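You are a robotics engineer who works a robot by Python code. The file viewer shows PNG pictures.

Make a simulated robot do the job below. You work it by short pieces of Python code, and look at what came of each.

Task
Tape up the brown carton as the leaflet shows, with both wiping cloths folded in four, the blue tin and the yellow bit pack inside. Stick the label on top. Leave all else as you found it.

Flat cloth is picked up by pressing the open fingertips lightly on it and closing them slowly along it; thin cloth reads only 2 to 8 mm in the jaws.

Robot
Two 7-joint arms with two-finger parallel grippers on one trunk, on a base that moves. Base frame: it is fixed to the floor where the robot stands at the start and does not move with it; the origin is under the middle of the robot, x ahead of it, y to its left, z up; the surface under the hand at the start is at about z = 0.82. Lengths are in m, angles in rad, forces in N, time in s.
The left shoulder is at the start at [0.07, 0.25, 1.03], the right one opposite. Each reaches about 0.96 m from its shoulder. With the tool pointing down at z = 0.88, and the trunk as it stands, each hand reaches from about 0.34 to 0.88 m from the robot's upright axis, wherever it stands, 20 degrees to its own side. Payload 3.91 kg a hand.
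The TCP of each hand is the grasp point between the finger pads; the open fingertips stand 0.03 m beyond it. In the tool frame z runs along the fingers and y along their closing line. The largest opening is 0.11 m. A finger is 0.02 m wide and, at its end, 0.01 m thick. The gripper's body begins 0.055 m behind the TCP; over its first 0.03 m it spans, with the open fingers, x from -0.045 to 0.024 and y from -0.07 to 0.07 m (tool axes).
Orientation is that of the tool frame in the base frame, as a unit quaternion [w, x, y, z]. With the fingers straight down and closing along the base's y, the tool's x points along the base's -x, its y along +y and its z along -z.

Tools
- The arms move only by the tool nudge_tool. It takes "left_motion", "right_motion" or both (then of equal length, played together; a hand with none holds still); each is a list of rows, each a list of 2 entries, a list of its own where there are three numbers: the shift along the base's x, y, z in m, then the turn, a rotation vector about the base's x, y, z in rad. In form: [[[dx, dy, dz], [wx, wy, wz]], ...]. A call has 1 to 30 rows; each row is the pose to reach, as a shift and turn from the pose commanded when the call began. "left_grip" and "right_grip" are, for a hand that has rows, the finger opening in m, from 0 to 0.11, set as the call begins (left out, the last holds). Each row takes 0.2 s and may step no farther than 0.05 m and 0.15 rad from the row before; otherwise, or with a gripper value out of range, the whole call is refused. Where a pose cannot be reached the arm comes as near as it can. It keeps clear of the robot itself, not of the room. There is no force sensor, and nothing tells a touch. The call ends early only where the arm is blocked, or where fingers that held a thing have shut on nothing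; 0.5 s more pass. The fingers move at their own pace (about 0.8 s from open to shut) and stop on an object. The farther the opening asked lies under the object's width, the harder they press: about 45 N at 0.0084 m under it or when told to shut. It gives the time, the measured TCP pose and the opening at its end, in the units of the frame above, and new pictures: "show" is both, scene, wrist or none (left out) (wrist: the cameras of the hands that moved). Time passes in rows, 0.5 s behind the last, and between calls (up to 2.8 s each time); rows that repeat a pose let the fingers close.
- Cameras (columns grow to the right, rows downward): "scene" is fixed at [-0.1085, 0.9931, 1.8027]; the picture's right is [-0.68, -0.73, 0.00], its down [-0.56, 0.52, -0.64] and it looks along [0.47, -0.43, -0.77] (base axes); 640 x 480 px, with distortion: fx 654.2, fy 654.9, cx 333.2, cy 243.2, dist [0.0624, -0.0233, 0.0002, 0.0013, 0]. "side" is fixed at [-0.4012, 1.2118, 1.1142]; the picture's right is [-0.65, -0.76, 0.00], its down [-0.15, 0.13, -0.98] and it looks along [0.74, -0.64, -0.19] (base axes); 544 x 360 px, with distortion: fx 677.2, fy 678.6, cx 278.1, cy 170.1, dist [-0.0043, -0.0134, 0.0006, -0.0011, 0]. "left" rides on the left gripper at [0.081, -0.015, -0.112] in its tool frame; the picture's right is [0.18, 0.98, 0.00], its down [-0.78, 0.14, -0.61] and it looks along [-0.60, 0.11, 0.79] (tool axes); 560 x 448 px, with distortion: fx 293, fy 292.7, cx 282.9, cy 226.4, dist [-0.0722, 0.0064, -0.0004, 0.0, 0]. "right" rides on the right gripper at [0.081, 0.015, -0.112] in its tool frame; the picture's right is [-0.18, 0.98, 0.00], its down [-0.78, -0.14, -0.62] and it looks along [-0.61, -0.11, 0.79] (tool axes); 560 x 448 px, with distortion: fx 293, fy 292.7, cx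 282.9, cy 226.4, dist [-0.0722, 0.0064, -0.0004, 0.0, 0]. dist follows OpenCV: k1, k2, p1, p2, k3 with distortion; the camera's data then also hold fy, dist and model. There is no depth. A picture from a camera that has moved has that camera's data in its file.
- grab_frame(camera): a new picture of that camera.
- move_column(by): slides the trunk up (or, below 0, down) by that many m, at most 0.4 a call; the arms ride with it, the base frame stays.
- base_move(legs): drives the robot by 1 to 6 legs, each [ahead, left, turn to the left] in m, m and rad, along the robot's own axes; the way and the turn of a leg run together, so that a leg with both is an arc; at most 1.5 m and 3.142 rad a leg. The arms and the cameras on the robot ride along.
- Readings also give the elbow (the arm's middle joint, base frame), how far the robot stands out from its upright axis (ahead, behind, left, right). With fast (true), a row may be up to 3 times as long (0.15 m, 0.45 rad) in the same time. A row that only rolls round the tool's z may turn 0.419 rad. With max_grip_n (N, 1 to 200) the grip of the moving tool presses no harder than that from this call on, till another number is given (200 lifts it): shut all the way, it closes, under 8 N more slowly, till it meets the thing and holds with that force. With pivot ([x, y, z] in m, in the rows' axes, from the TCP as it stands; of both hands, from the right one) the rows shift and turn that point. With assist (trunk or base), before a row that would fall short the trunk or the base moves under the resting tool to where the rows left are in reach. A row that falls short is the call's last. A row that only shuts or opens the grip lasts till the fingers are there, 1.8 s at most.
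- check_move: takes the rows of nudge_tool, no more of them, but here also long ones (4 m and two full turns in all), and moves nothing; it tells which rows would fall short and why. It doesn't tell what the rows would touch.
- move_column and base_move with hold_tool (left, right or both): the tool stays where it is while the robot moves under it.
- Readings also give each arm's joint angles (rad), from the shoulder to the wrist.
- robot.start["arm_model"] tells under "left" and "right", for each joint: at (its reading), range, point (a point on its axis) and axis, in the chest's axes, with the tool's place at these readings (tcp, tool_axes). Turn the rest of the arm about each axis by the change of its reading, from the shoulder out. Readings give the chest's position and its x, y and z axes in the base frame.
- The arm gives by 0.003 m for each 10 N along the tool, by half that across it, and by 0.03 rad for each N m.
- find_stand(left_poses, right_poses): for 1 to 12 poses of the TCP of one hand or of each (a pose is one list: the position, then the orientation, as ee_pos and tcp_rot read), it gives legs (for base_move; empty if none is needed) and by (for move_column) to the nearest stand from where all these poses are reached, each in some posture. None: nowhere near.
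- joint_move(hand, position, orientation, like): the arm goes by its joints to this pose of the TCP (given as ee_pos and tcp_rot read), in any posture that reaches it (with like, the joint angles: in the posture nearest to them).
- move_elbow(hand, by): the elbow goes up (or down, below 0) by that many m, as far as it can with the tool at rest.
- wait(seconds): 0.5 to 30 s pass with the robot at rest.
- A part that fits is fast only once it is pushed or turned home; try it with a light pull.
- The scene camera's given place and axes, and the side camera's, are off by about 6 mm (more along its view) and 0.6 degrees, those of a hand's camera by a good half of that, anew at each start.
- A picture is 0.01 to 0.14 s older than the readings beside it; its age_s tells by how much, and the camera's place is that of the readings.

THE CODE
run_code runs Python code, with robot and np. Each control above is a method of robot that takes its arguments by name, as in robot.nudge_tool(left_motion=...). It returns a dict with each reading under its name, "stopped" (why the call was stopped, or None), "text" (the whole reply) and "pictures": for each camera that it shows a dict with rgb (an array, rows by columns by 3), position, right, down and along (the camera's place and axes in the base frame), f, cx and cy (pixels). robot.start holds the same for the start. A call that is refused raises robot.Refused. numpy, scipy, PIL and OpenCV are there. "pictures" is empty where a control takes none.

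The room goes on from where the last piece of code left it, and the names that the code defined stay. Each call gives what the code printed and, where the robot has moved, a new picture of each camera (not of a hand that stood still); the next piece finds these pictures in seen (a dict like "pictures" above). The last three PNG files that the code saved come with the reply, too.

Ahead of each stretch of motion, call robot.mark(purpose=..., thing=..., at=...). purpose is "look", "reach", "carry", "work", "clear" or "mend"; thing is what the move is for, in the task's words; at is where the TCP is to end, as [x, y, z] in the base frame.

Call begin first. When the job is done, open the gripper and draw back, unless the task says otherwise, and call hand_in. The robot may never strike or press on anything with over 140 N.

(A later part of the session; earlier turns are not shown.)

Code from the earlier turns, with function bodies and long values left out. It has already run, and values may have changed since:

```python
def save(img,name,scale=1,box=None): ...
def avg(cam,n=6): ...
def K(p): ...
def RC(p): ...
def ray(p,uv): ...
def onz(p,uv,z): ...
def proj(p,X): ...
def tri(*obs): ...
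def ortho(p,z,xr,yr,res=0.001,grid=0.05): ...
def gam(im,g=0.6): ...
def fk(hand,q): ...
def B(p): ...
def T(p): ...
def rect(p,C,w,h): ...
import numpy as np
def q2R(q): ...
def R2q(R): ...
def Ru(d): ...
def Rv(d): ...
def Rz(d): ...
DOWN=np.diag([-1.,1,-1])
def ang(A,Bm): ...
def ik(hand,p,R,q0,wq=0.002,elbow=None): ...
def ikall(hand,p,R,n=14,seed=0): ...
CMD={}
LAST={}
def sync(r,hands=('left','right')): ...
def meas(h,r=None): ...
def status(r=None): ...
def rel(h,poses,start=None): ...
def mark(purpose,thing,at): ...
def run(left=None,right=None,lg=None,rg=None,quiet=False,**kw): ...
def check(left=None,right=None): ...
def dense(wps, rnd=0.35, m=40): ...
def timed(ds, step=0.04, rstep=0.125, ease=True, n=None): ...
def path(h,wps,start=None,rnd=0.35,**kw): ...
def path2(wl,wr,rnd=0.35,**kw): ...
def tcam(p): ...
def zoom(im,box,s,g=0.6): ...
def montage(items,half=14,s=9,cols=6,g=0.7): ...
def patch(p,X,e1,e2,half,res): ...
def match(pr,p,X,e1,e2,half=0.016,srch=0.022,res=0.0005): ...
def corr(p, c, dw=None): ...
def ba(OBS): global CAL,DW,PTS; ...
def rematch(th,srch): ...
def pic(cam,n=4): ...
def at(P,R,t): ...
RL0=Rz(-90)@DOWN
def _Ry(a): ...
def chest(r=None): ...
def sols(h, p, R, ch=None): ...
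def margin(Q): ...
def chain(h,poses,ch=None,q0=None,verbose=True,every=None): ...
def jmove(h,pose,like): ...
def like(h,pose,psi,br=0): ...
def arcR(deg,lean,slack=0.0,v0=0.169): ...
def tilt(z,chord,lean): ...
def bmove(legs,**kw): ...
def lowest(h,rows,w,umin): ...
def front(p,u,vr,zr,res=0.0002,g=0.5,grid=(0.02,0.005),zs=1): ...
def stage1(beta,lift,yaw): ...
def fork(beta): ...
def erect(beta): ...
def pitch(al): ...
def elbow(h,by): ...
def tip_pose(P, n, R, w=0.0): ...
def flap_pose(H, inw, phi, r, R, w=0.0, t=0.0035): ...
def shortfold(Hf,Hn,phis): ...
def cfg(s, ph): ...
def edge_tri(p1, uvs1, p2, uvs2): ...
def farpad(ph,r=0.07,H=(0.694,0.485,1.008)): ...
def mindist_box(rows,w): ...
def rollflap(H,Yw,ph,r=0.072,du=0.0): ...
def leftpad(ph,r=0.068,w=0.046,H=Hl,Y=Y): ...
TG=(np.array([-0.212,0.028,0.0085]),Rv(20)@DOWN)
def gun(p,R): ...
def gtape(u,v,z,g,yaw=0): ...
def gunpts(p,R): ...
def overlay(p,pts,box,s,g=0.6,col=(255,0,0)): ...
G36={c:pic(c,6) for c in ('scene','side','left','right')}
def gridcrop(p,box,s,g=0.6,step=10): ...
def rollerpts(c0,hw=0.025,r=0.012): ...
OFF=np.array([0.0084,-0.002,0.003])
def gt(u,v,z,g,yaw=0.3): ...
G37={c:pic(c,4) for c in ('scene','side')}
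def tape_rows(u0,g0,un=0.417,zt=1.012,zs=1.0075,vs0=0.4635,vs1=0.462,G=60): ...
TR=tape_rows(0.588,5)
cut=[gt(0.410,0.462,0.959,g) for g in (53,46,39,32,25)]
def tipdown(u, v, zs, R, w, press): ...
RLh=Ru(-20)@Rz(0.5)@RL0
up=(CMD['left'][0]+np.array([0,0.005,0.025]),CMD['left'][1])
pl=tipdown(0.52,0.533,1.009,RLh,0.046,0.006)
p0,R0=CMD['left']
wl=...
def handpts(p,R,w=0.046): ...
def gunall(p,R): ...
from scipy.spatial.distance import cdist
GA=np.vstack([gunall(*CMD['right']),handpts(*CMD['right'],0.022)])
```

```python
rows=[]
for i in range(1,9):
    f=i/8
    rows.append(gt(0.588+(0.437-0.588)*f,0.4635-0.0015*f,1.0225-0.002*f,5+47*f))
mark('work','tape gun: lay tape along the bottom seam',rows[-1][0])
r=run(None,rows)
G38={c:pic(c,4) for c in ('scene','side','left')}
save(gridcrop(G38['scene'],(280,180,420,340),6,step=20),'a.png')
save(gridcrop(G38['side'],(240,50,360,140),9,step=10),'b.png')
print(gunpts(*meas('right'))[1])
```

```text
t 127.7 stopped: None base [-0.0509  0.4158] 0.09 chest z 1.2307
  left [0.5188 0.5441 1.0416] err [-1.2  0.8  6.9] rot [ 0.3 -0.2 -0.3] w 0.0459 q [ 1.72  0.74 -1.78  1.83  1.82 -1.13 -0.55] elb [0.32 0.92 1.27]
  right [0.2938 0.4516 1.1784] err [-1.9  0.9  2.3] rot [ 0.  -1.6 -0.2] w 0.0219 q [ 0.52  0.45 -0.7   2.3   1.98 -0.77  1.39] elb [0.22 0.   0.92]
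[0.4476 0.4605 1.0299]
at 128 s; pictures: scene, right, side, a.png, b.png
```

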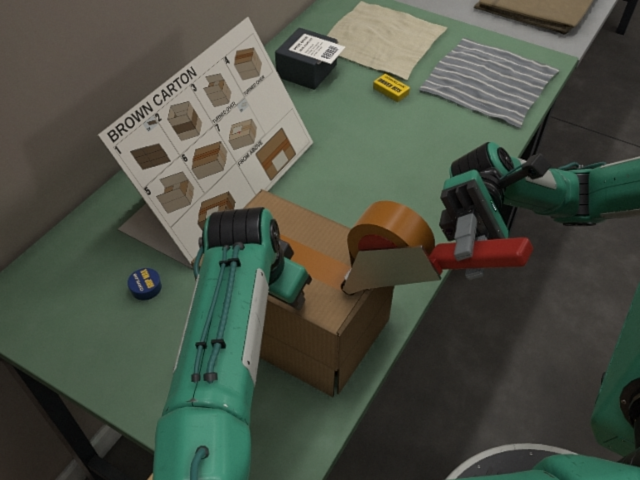

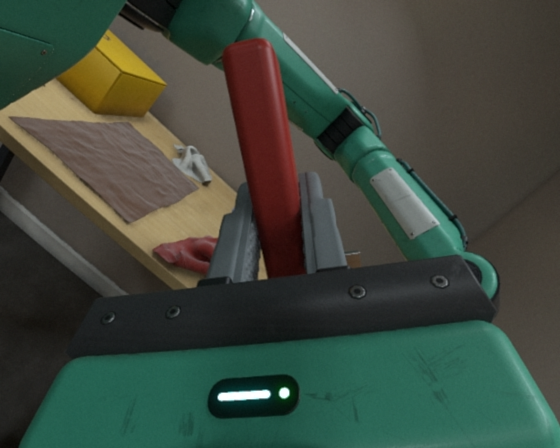

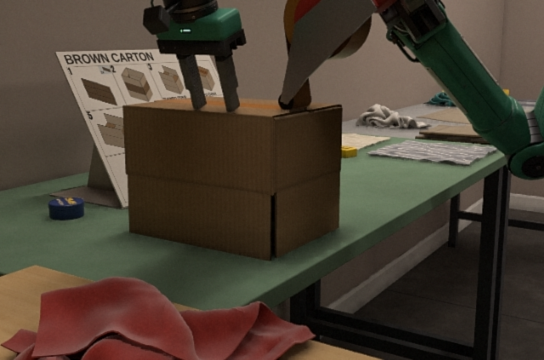

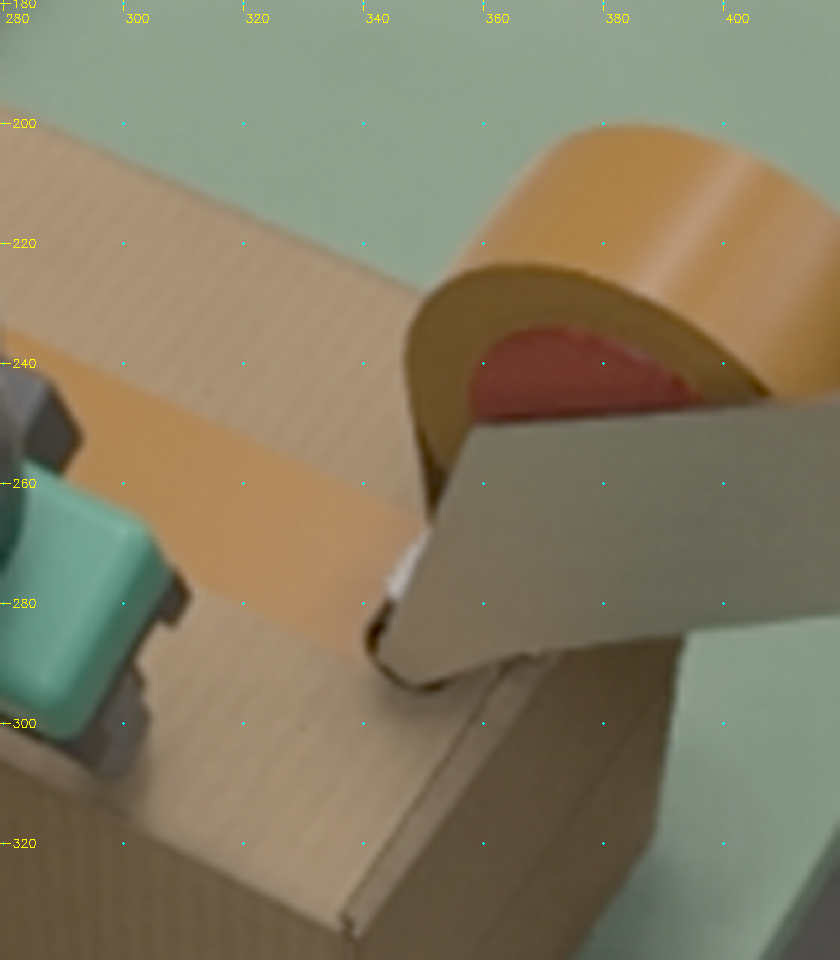

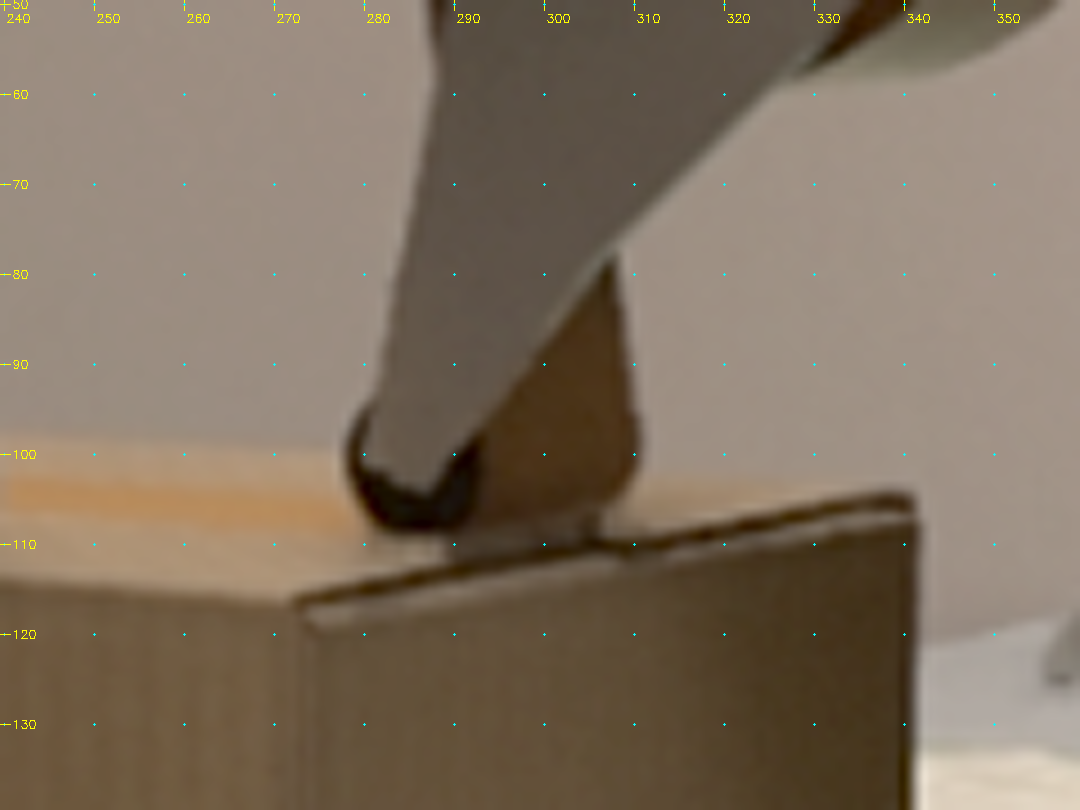

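```python
S,C=G38['side'],G38['scene']
X,e=tri((S,(285.4,99.7)),(C,(348.3,287.5)));print(X,e)
c0=X-np.array([0,0.025,0])
save(np.hstack([overlay(S,rollerpts(c0),(265,75,325,120),10),overlay(C,rollerpts(c0),(325,260,385,305),10)]),'a.png')
for uv in [(281,235),(320,252.5),(345,263),(315,278.5),(335,287.5)]: print(onz(C,uv,1.0125))
```

```text
[0.444  0.4837 1.0258] [0.0008, 0.0008]
[0.5911 0.4411 1.0125]
[0.5193 0.4394 1.0125]
[0.4755 0.4371 1.0125]
[0.4992 0.4863 1.0125]
[0.4648 0.485  1.0125]
at 128 s; pictures: a.png
```

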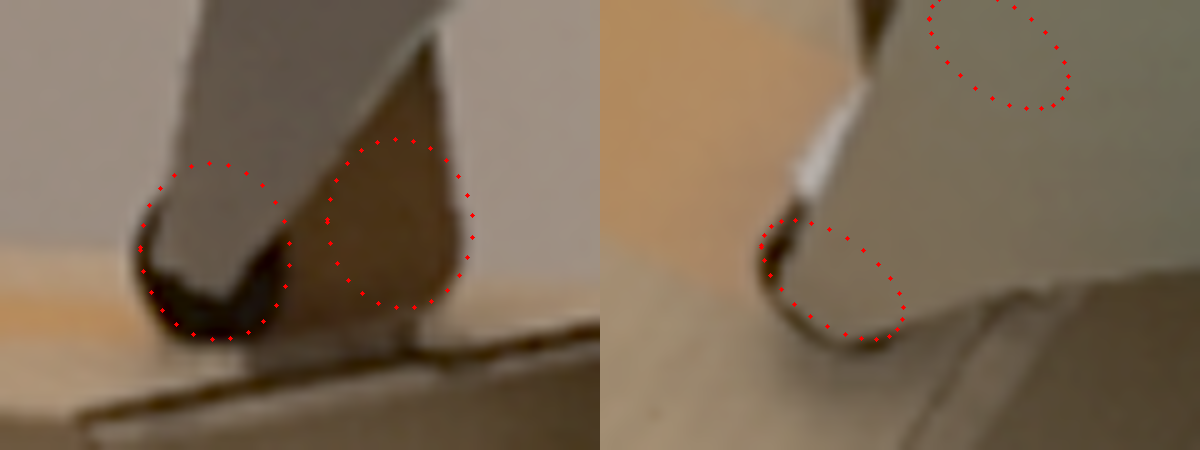

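```python
def onv(p,uv,v):
    o,d=ray(p,uv);return o+d*(v-o[1])/d[1]
g=np.radians(53.6)
def ab(d,g): return (d[0]*np.sin(g)-d[2]*np.cos(g), d[0]*np.cos(g)+d[2]*np.sin(g))
cc=np.array([0.4445,0.485,1.0245])
for v in (0.486,0.483,0.480):
    P=onv(C,(343.8,277),v);print(v,P,ab(P-cc,g))
S7=G37['side']
for v in (0.489,0.486,0.483):
    P=onv(S7,(188.8,85.2),v);Q=onv(S7,(202.3,95.5),0.488);print(v,P,Q,ab(P-Q,np.radians(5)))
save(gridcrop(C,(330,255,370,300),20,g=0.8,step=5),'a.png')
save(gridcrop(S7,(175,70,235,110),16,g=0.6,step=5),'b.png')
save(gam(C['rgb'],0.9),'c.png',5,(95,10,320,240))
```

```text
0.486 [0.4499 0.486  1.0499] (np.float64(-0.01070696776032454), np.float64(0.02363023414633984))
0.483 [0.4516 0.483  1.0453] (np.float64(-0.006683442592158359), np.float64(0.020956383414652648))
0.48 [0.4532 0.48   1.0408] (np.float64(-0.0026599174239923104), np.float64(0.01828253268296563))
0.489 [0.6108 0.489  1.0393] [0.5865 0.488  1.0251] (np.float64(-0.012018408097925135), np.float64(0.025509915281366476))
0.486 [0.6134 0.486  1.0391] [0.5865 0.488  1.0251] (np.float64(-0.011519244190722458), np.float64(0.027994356291286066))
0.483 [0.6159 0.483  1.0388] [0.5865 0.488  1.0251] (np.float64(-0.011020080283519775), np.float64(0.030478797301205767))
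at 128 s; pictures: a.png, b.png, c.png
```

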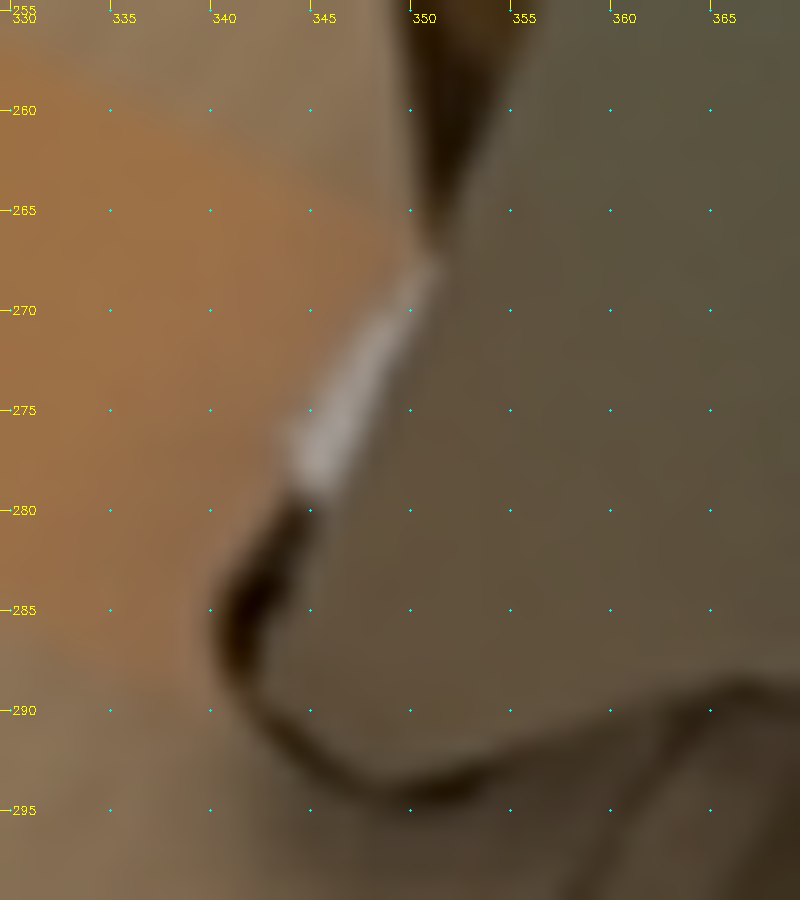

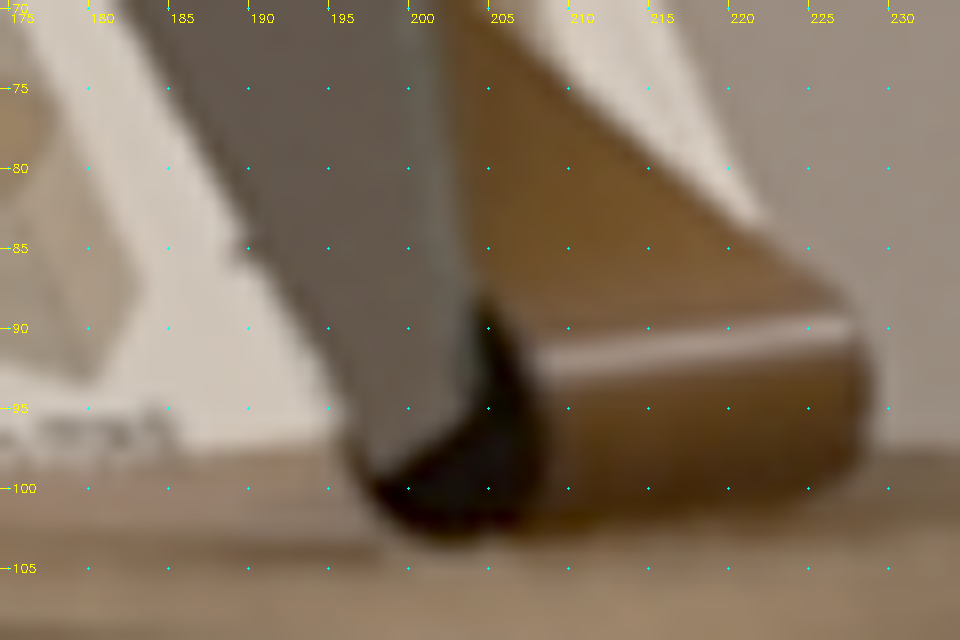

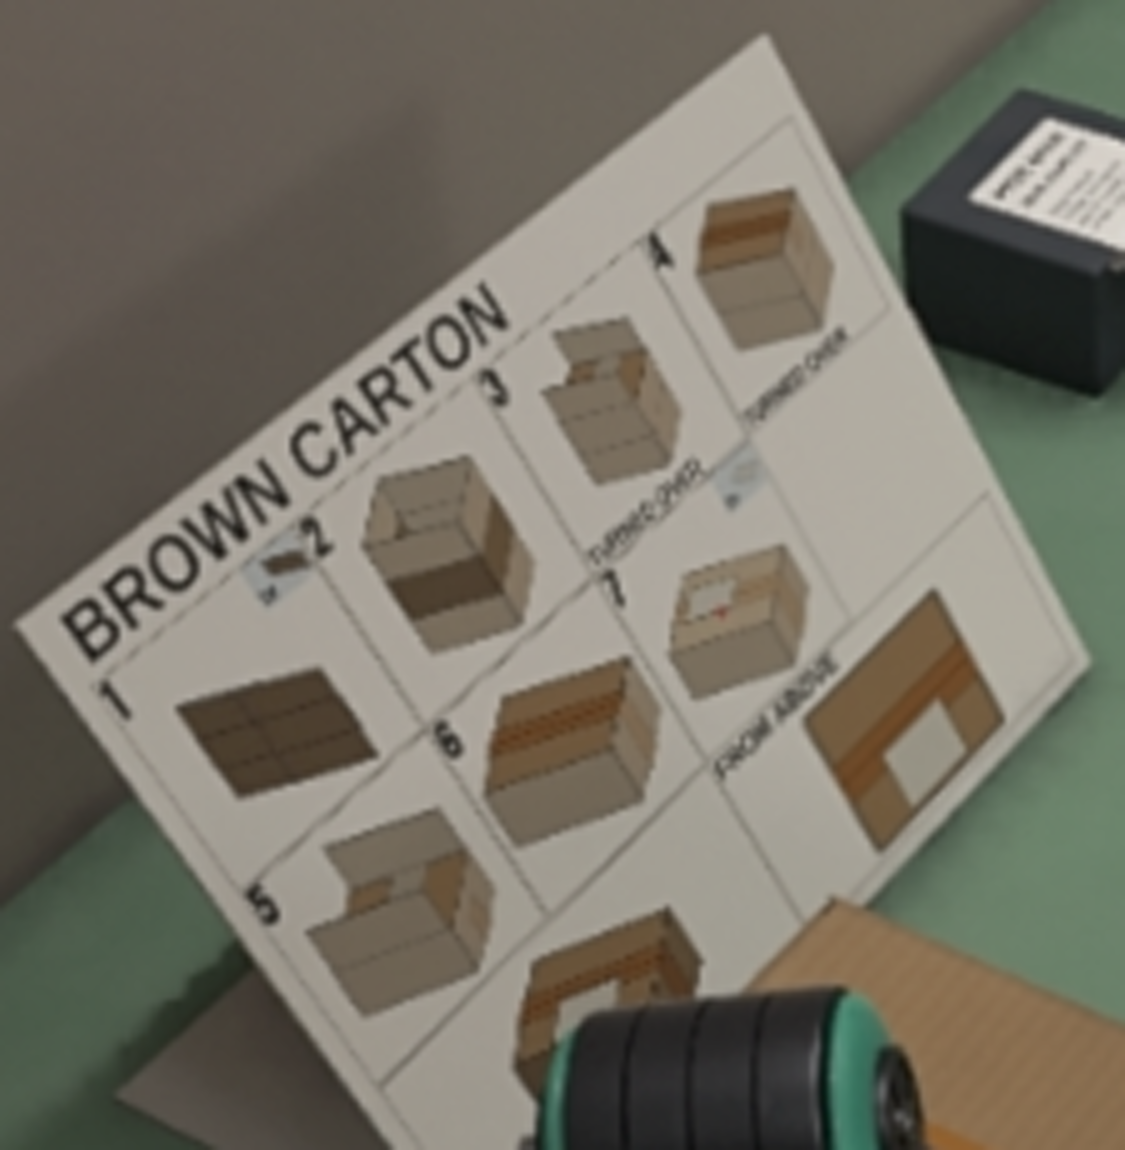

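```python
V=0.463
rows=[gt(0.425,V,1.0205,54),gt(0.415,V,1.020,56),gt(0.408,V,1.016,58),gt(0.404,V,1.008,60),gt(0.404,V,0.995,60),gt(0.404,V,0.978,60),gt(0.404,V,0.960,59),gt(0.404,V,0.943,58)]
print(check(None,rows+[gt(0.404,V,0.943,g) for g in(51,44,37,30)])['text'])
mark('work','tape gun: lay tape down the near end wall',rows[-1][0])
r=run(None,rows)
G39={c:pic(c,4) for c in ('scene','side','left')}
save(gridcrop(G39['scene'],(300,220,440,380),6,step=20),'a.png')
save(gridcrop(G39['side'],(250,60,390,200),7,step=10),'b.png')
print(gunpts(*meas('right'))[1])
```

```text
every row is in reach
every row is in reach
t 129.7 stopped: None base [-0.051   0.4157] 0.09 chest z 1.2307
  left [0.5187 0.544  1.0416] err [-1.3  0.7  6.9] rot [ 0.3 -0.2 -0.3] w 0.0459 q [ 1.71  0.74 -1.78  1.83  1.82 -1.13 -0.55] elb [0.32 0.92 1.27]
  right [0.2445 0.4529 1.0873] err [-3.   1.2  5.2] rot [ 0.2 -5.2 -0.2] w 0.03 q [ 0.28  0.49 -0.76  2.31  1.94 -0.83  1.  ] elb [ 0.14 -0.01  0.89]
[0.4211 0.462  0.9666]
at 130 s; pictures: scene, right, side, a.png, b.png
```

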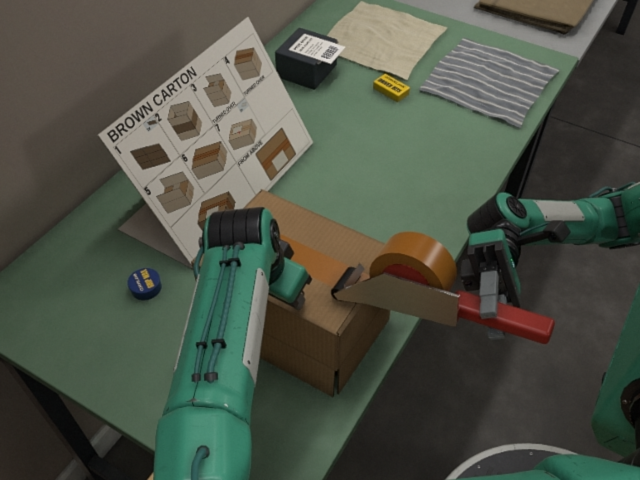

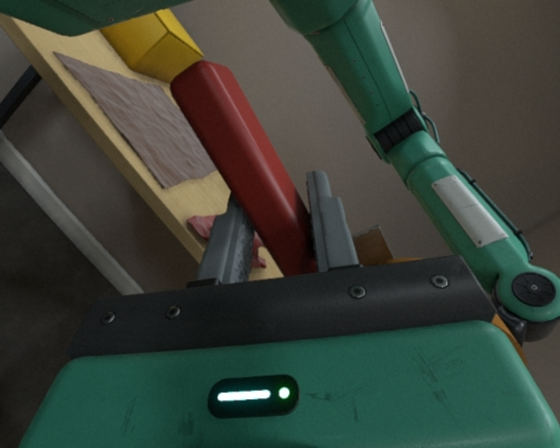

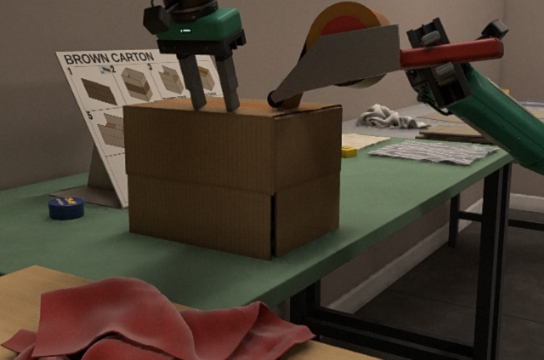

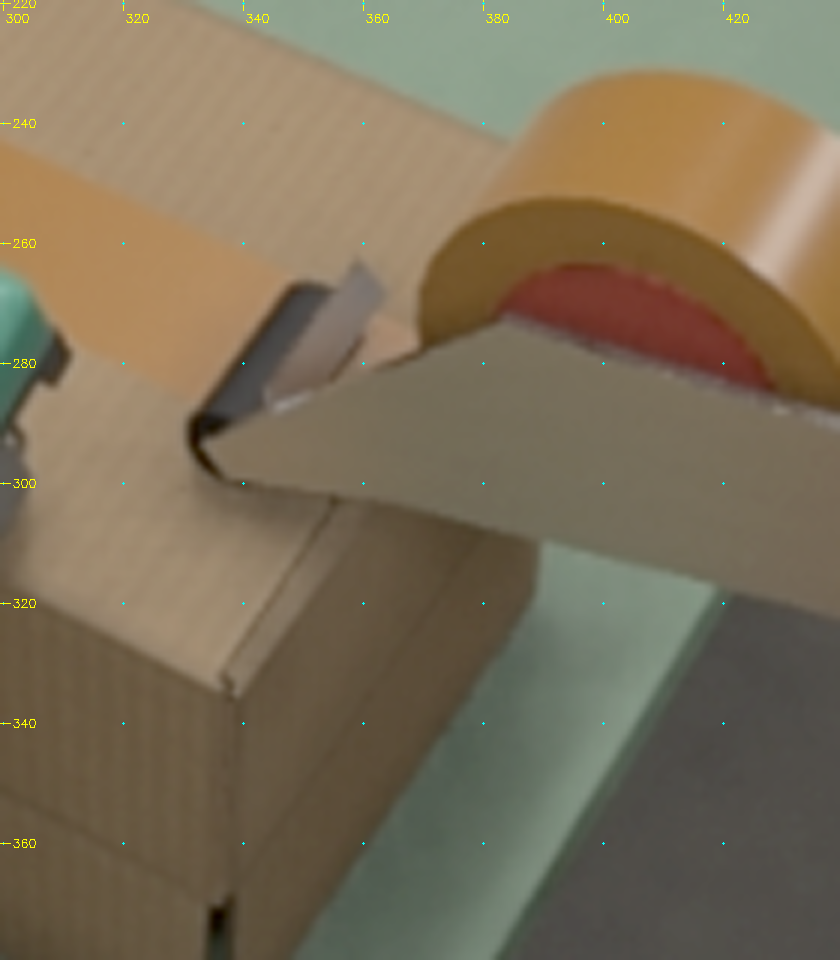

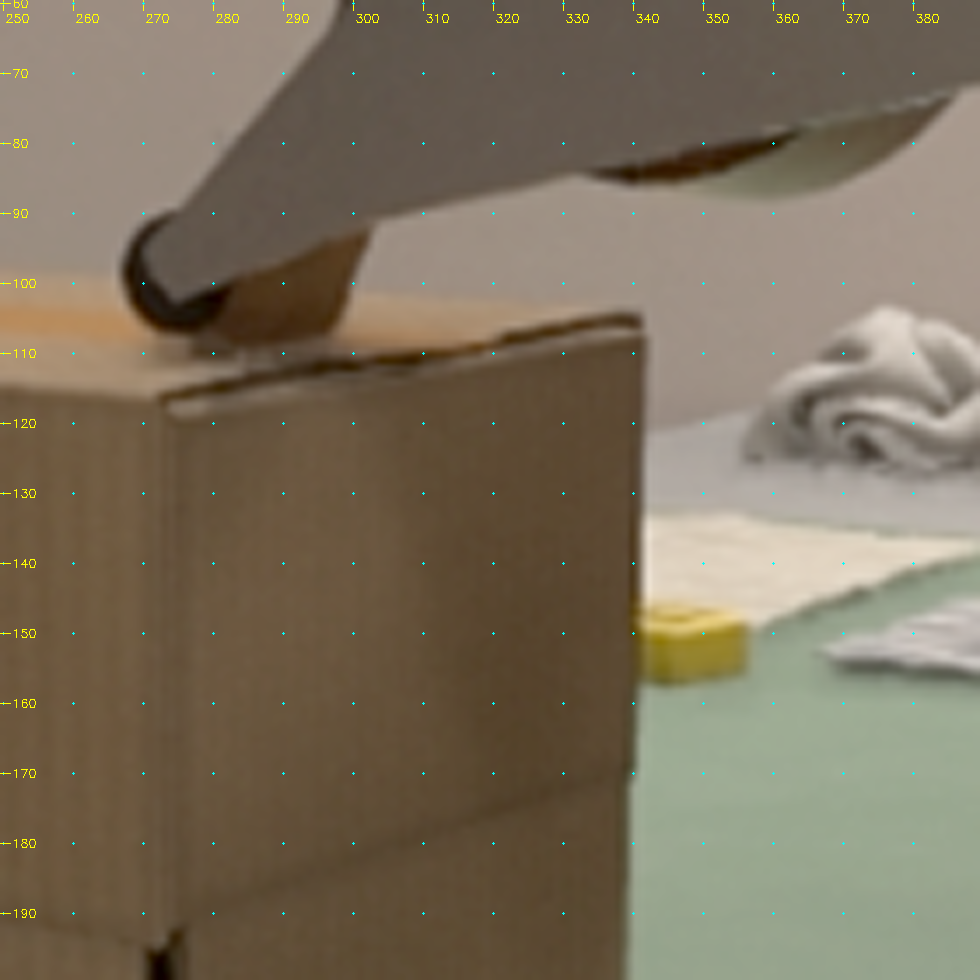

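```python
rows=[gt(0.404,V,0.962,58),gt(0.406,V,0.983,57),gt(0.411,V,1.002,55),gt(0.419,V,1.016,53),gt(0.424,V,1.0225,52)]
mark('mend','tape gun: re-seat the handle in the jaws',rows[-1][0])
r=run(None,rows)
G40={c:pic(c,4) for c in ('scene','side','right')}
save(gridcrop(G40['scene'],(300,220,440,380),6,step=10),'a.png')
save(gridcrop(G40['side'],(250,60,360,140),9,step=10),'b.png')
save(np.hstack([gam(G36['right']['rgb'],0.7)[:300,150:400],gam(G40['right']['rgb'],0.7)[:300,150:400]]),'c.png',3)
print(gunpts(*meas('right'))[1])
```

```text
t 131.9 stopped: None base [-0.051   0.4157] 0.09 chest z 1.2306
  left [0.5188 0.5439 1.0416] err [-1.2  0.7  6.9] rot [ 0.2 -0.2 -0.3] w 0.0459 q [ 1.71  0.74 -1.78  1.83  1.82 -1.13 -0.55] elb [0.32 0.92 1.27]
  right [0.2809 0.4517 1.1783] err [-1.8  0.   0.2] rot [ 0.1 -1.4 -0.2] w 0.0222 q [ 0.51  0.46 -0.72  2.33  1.96 -0.74  1.4 ] elb [ 0.21 -0.    0.92]
[0.4343 0.4608 1.0294]
at 132 s; pictures: scene, right, side, a.png, b.png, c.png
```

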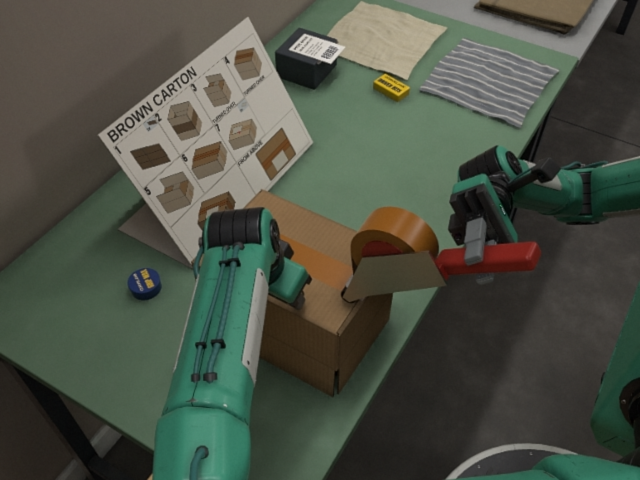

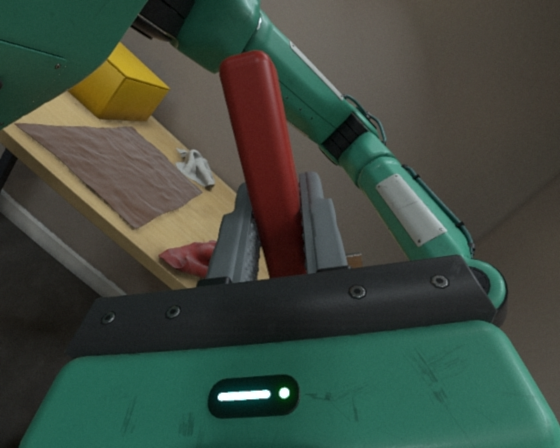

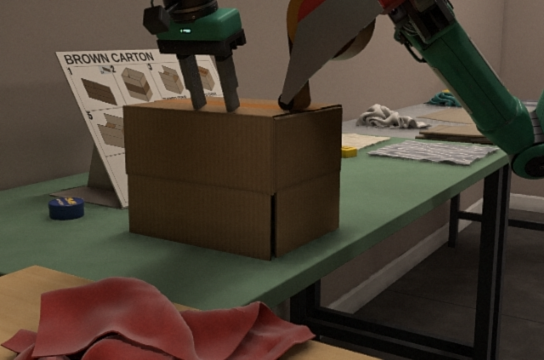

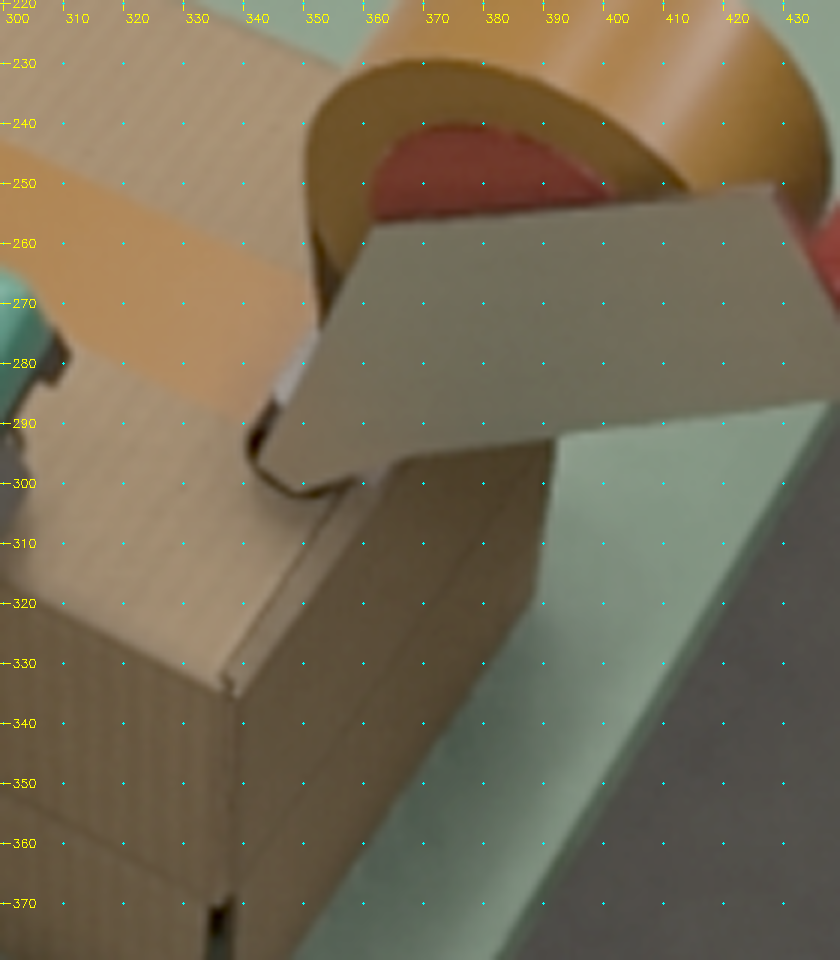

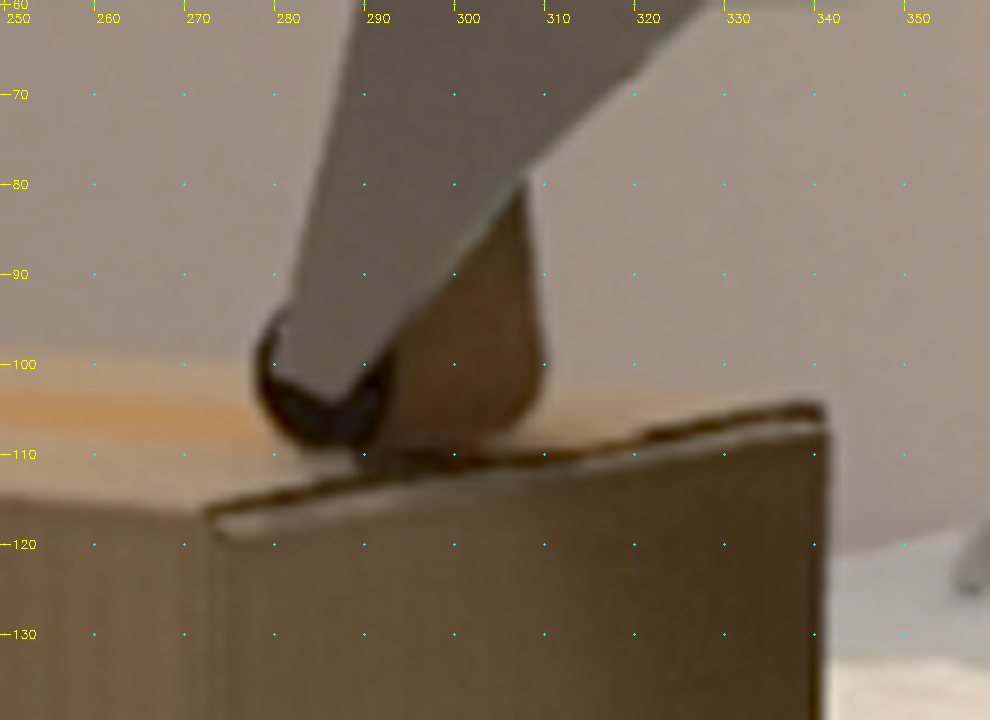

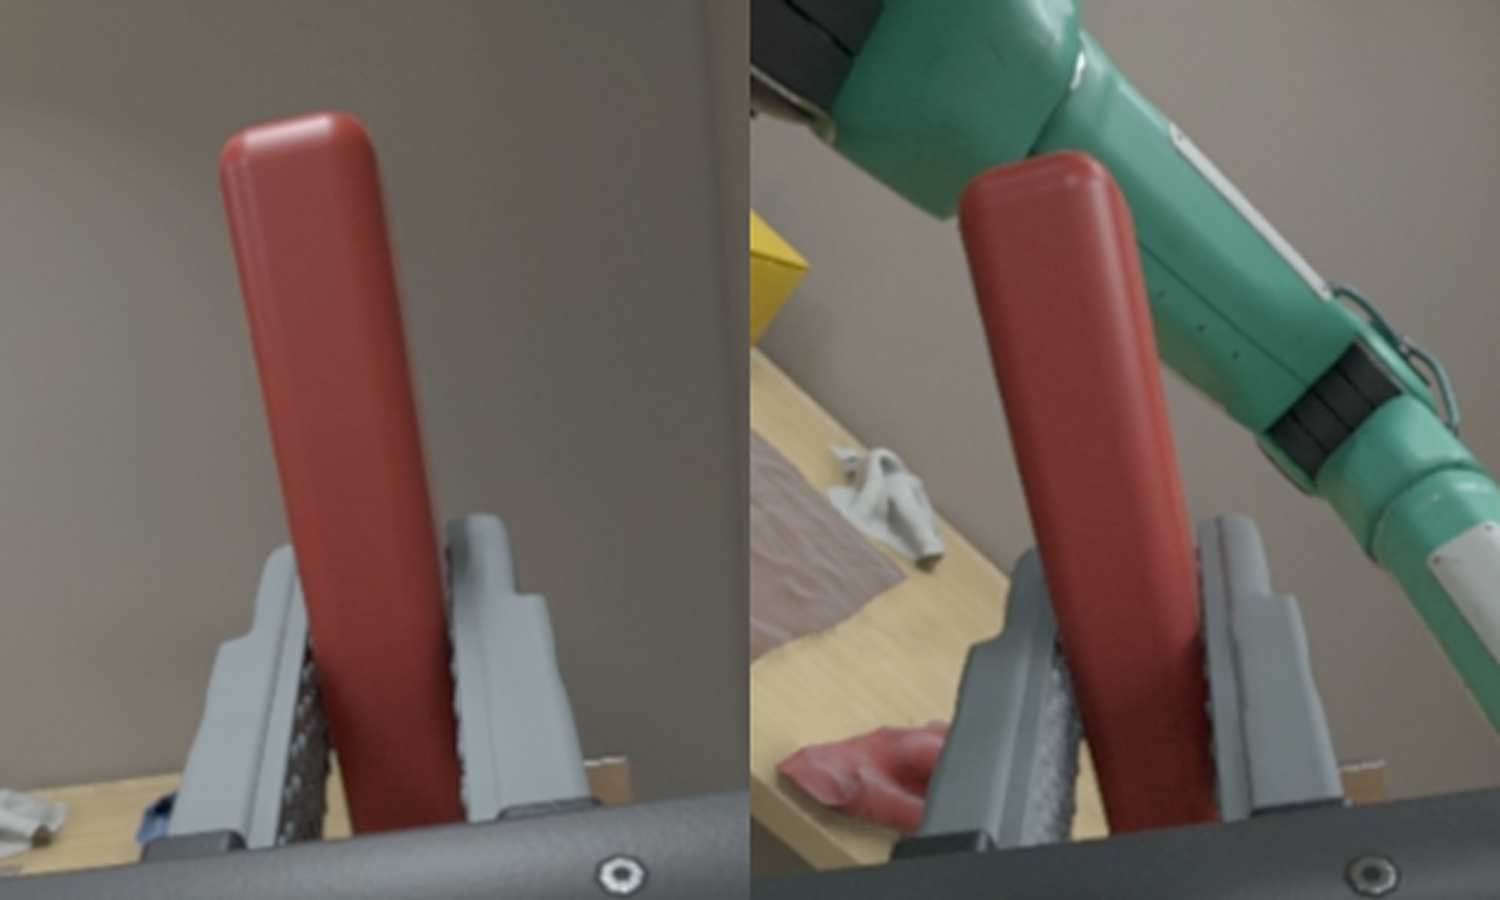

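```python
S,C=G40['side'],G40['scene']
X,e=tri((S,(285.3,100.5)),(C,(348.6,295.3)));print(X,e)
save(np.hstack([gridcrop(G38['scene'],(330,190,560,320),4,step=20),]),'a.png')
save(np.vstack([gridcrop(G38['scene'],(330,190,560,320),5,step=20),gridcrop(G40['scene'],(330,190,560,320),5,step=20)]),'a.png')
save(np.vstack([gridcrop(G38['side'],(260,0,420,120),5,step=20),gridcrop(G40['side'],(260,0,420,120),5,step=20)]),'b.png')
```

```text
[0.4366 0.4958 1.026 ] [0.0009, 0.0009]
at 132 s; pictures: a.png, b.png
```

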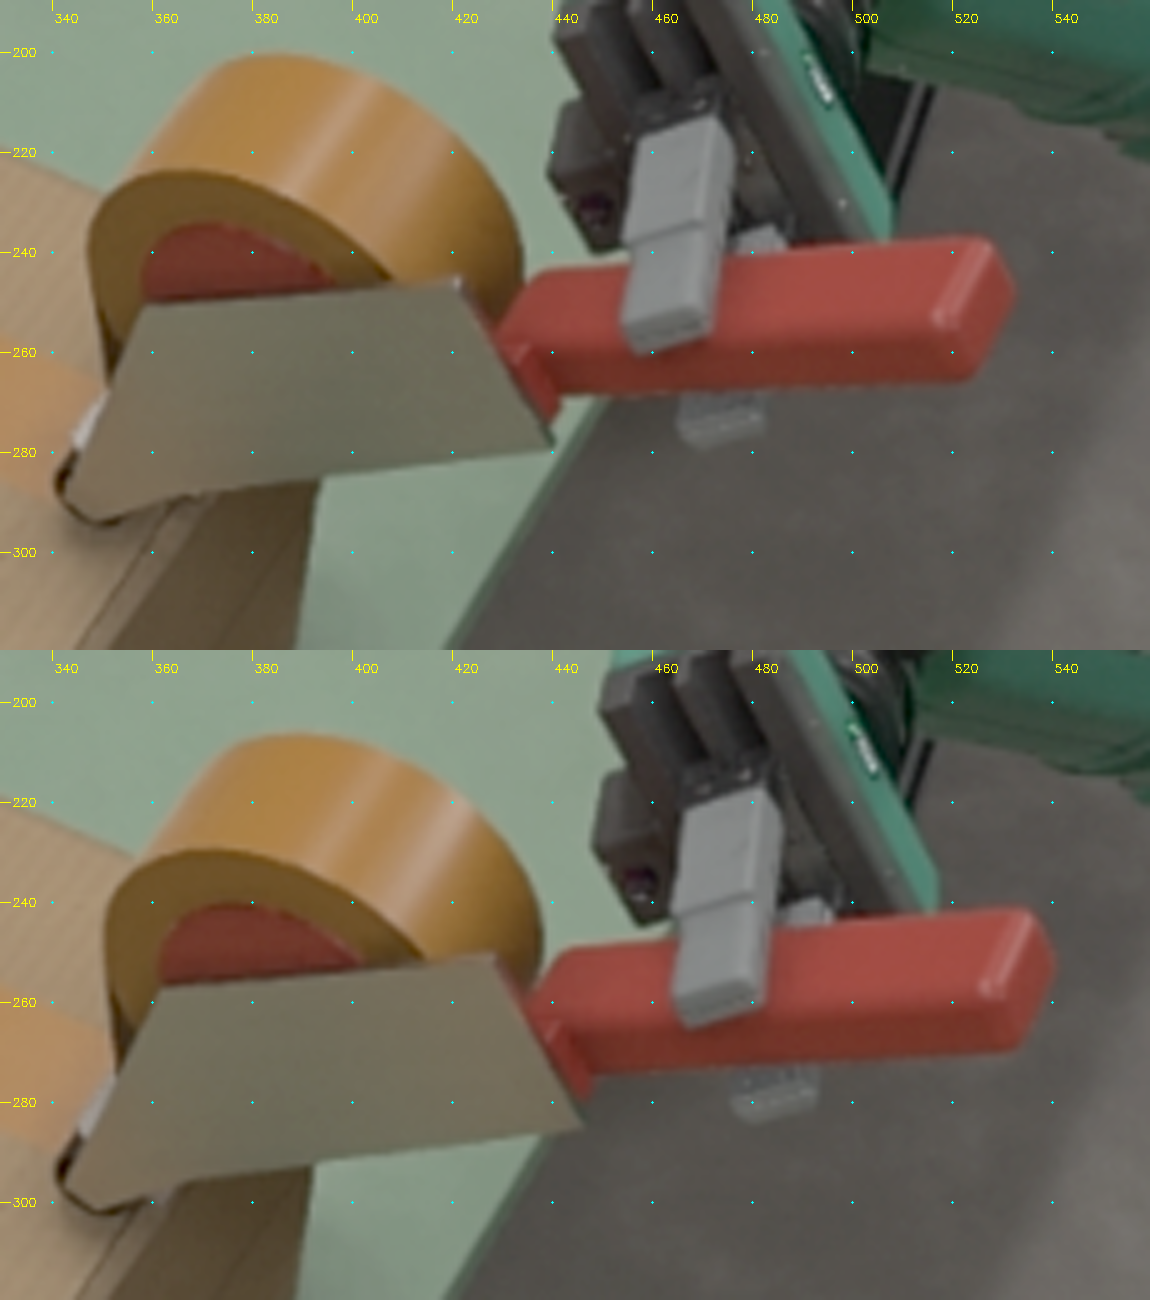

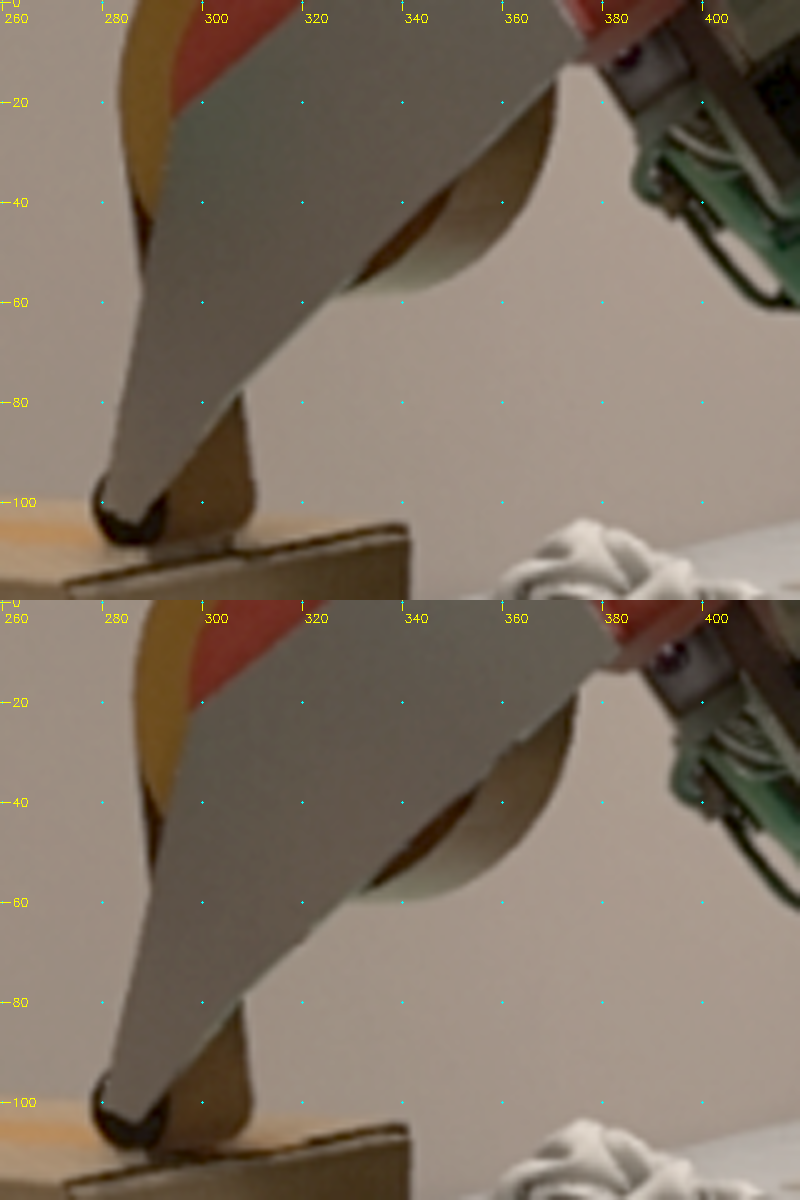

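```python
A38=[tri((G38['side'],s),(G38['scene'],c)) for s,c in [((285.4,99.7),(348.3,287.5)),((294,23),(358.3,250.8)),((372.5,12),(440.3,279))]]
A40=[tri((G40['side'],s),(G40['scene'],c)) for s,c in [((285.3,100.5),(348.6,295.3)),((297.5,21.5),(361.7,257.5)),((379,12.5),(446.3,285))]]
for a,b in zip(A38,A40): print(a,b,b[0]-a[0])
p38=np.array([0.2938,0.4516,1.1784]);p40=meas('right')[0];print(p40-p38)
```

```text
(array([0.444 , 0.4837, 1.0258]), [0.0008, 0.0008]) (array([0.4366, 0.4958, 1.026 ]), [0.0009, 0.0009]) [-0.0074  0.012   0.0003]
(array([0.4274, 0.49  , 1.1278]), [0.0004, 0.0004]) (array([0.4171, 0.4987, 1.1295]), [0.0001, 0.0001]) [-0.0103  0.0087  0.0017]
(array([0.3138, 0.4866, 1.1404]), [0.0028, 0.0028]) (array([0.3035, 0.4905, 1.1395]), [0.0026, 0.0026]) [-0.0103  0.0039 -0.0009]
[-0.0129  0.0001 -0.0001]
at 132 s; pictures: none, as the robot has not moved
```

```python
TG_old=TG
Ry_=Rv(-2.75)
TG=(Ry_@(np.array(TG_old[0])-np.array([0.004,0,-0.012])),Ry_@TG_old[1])
print(TG[0],gunpts(*meas('right'))[1:])
def gn(u,v,z,g,yaw=0.3): return gtape(u+0.003,v+0.001,z+0.004,g,yaw)
V=0.4625
rows=[gn(0.430,0.465,1.025,53),gn(0.417,V,1.0225,55),gn(0.404,V,1.020,57),gn(0.397,V,1.011,59),gn(0.396,V,1.001,60),gn(0.402,V,0.992,60)]
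mark('work','tape gun: take the tape over the near edge',rows[-1][0])
r=run(None,rows)
G41={c:pic(c,4) for c in ('scene','side')}
save(gridcrop(G41['scene'],(300,220,440,380),6,step=10),'a.png')
save(gridcrop(G41['side'],(250,60,360,160),9,step=10),'b.png')
print(gunpts(*meas('right'))[1])
```

```text
[-0.2167  0.028   0.0101] (array([0.4375, 0.4728, 1.027 ]), array([[ 0.8015,  0.5965,  0.0408],
       [ 0.0509, -0.    , -0.9987],
       [-0.5958,  0.8026, -0.0304]]))
t 134.0 stopped: None base [-0.051   0.4157] 0.09 chest z 1.2305
  left [0.5188 0.5439 1.0416] err [-1.2  0.7  6.9] rot [ 0.2 -0.1 -0.3] w 0.0459 q [ 1.72  0.74 -1.78  1.83  1.82 -1.13 -0.55] elb [0.32 0.92 1.27]
  right [0.2302 0.4516 1.1274] err [-1.1 -0.8 -1.2] rot [0.  0.2 0. ] w 0.0219 q [ 0.38  0.54 -0.81  2.43  1.83 -0.7   1.26] elb [ 0.16 -0.03  0.91]
[0.4035 0.4628 0.9943]
at 134 s; pictures: scene, right, side, a.png, b.png
```

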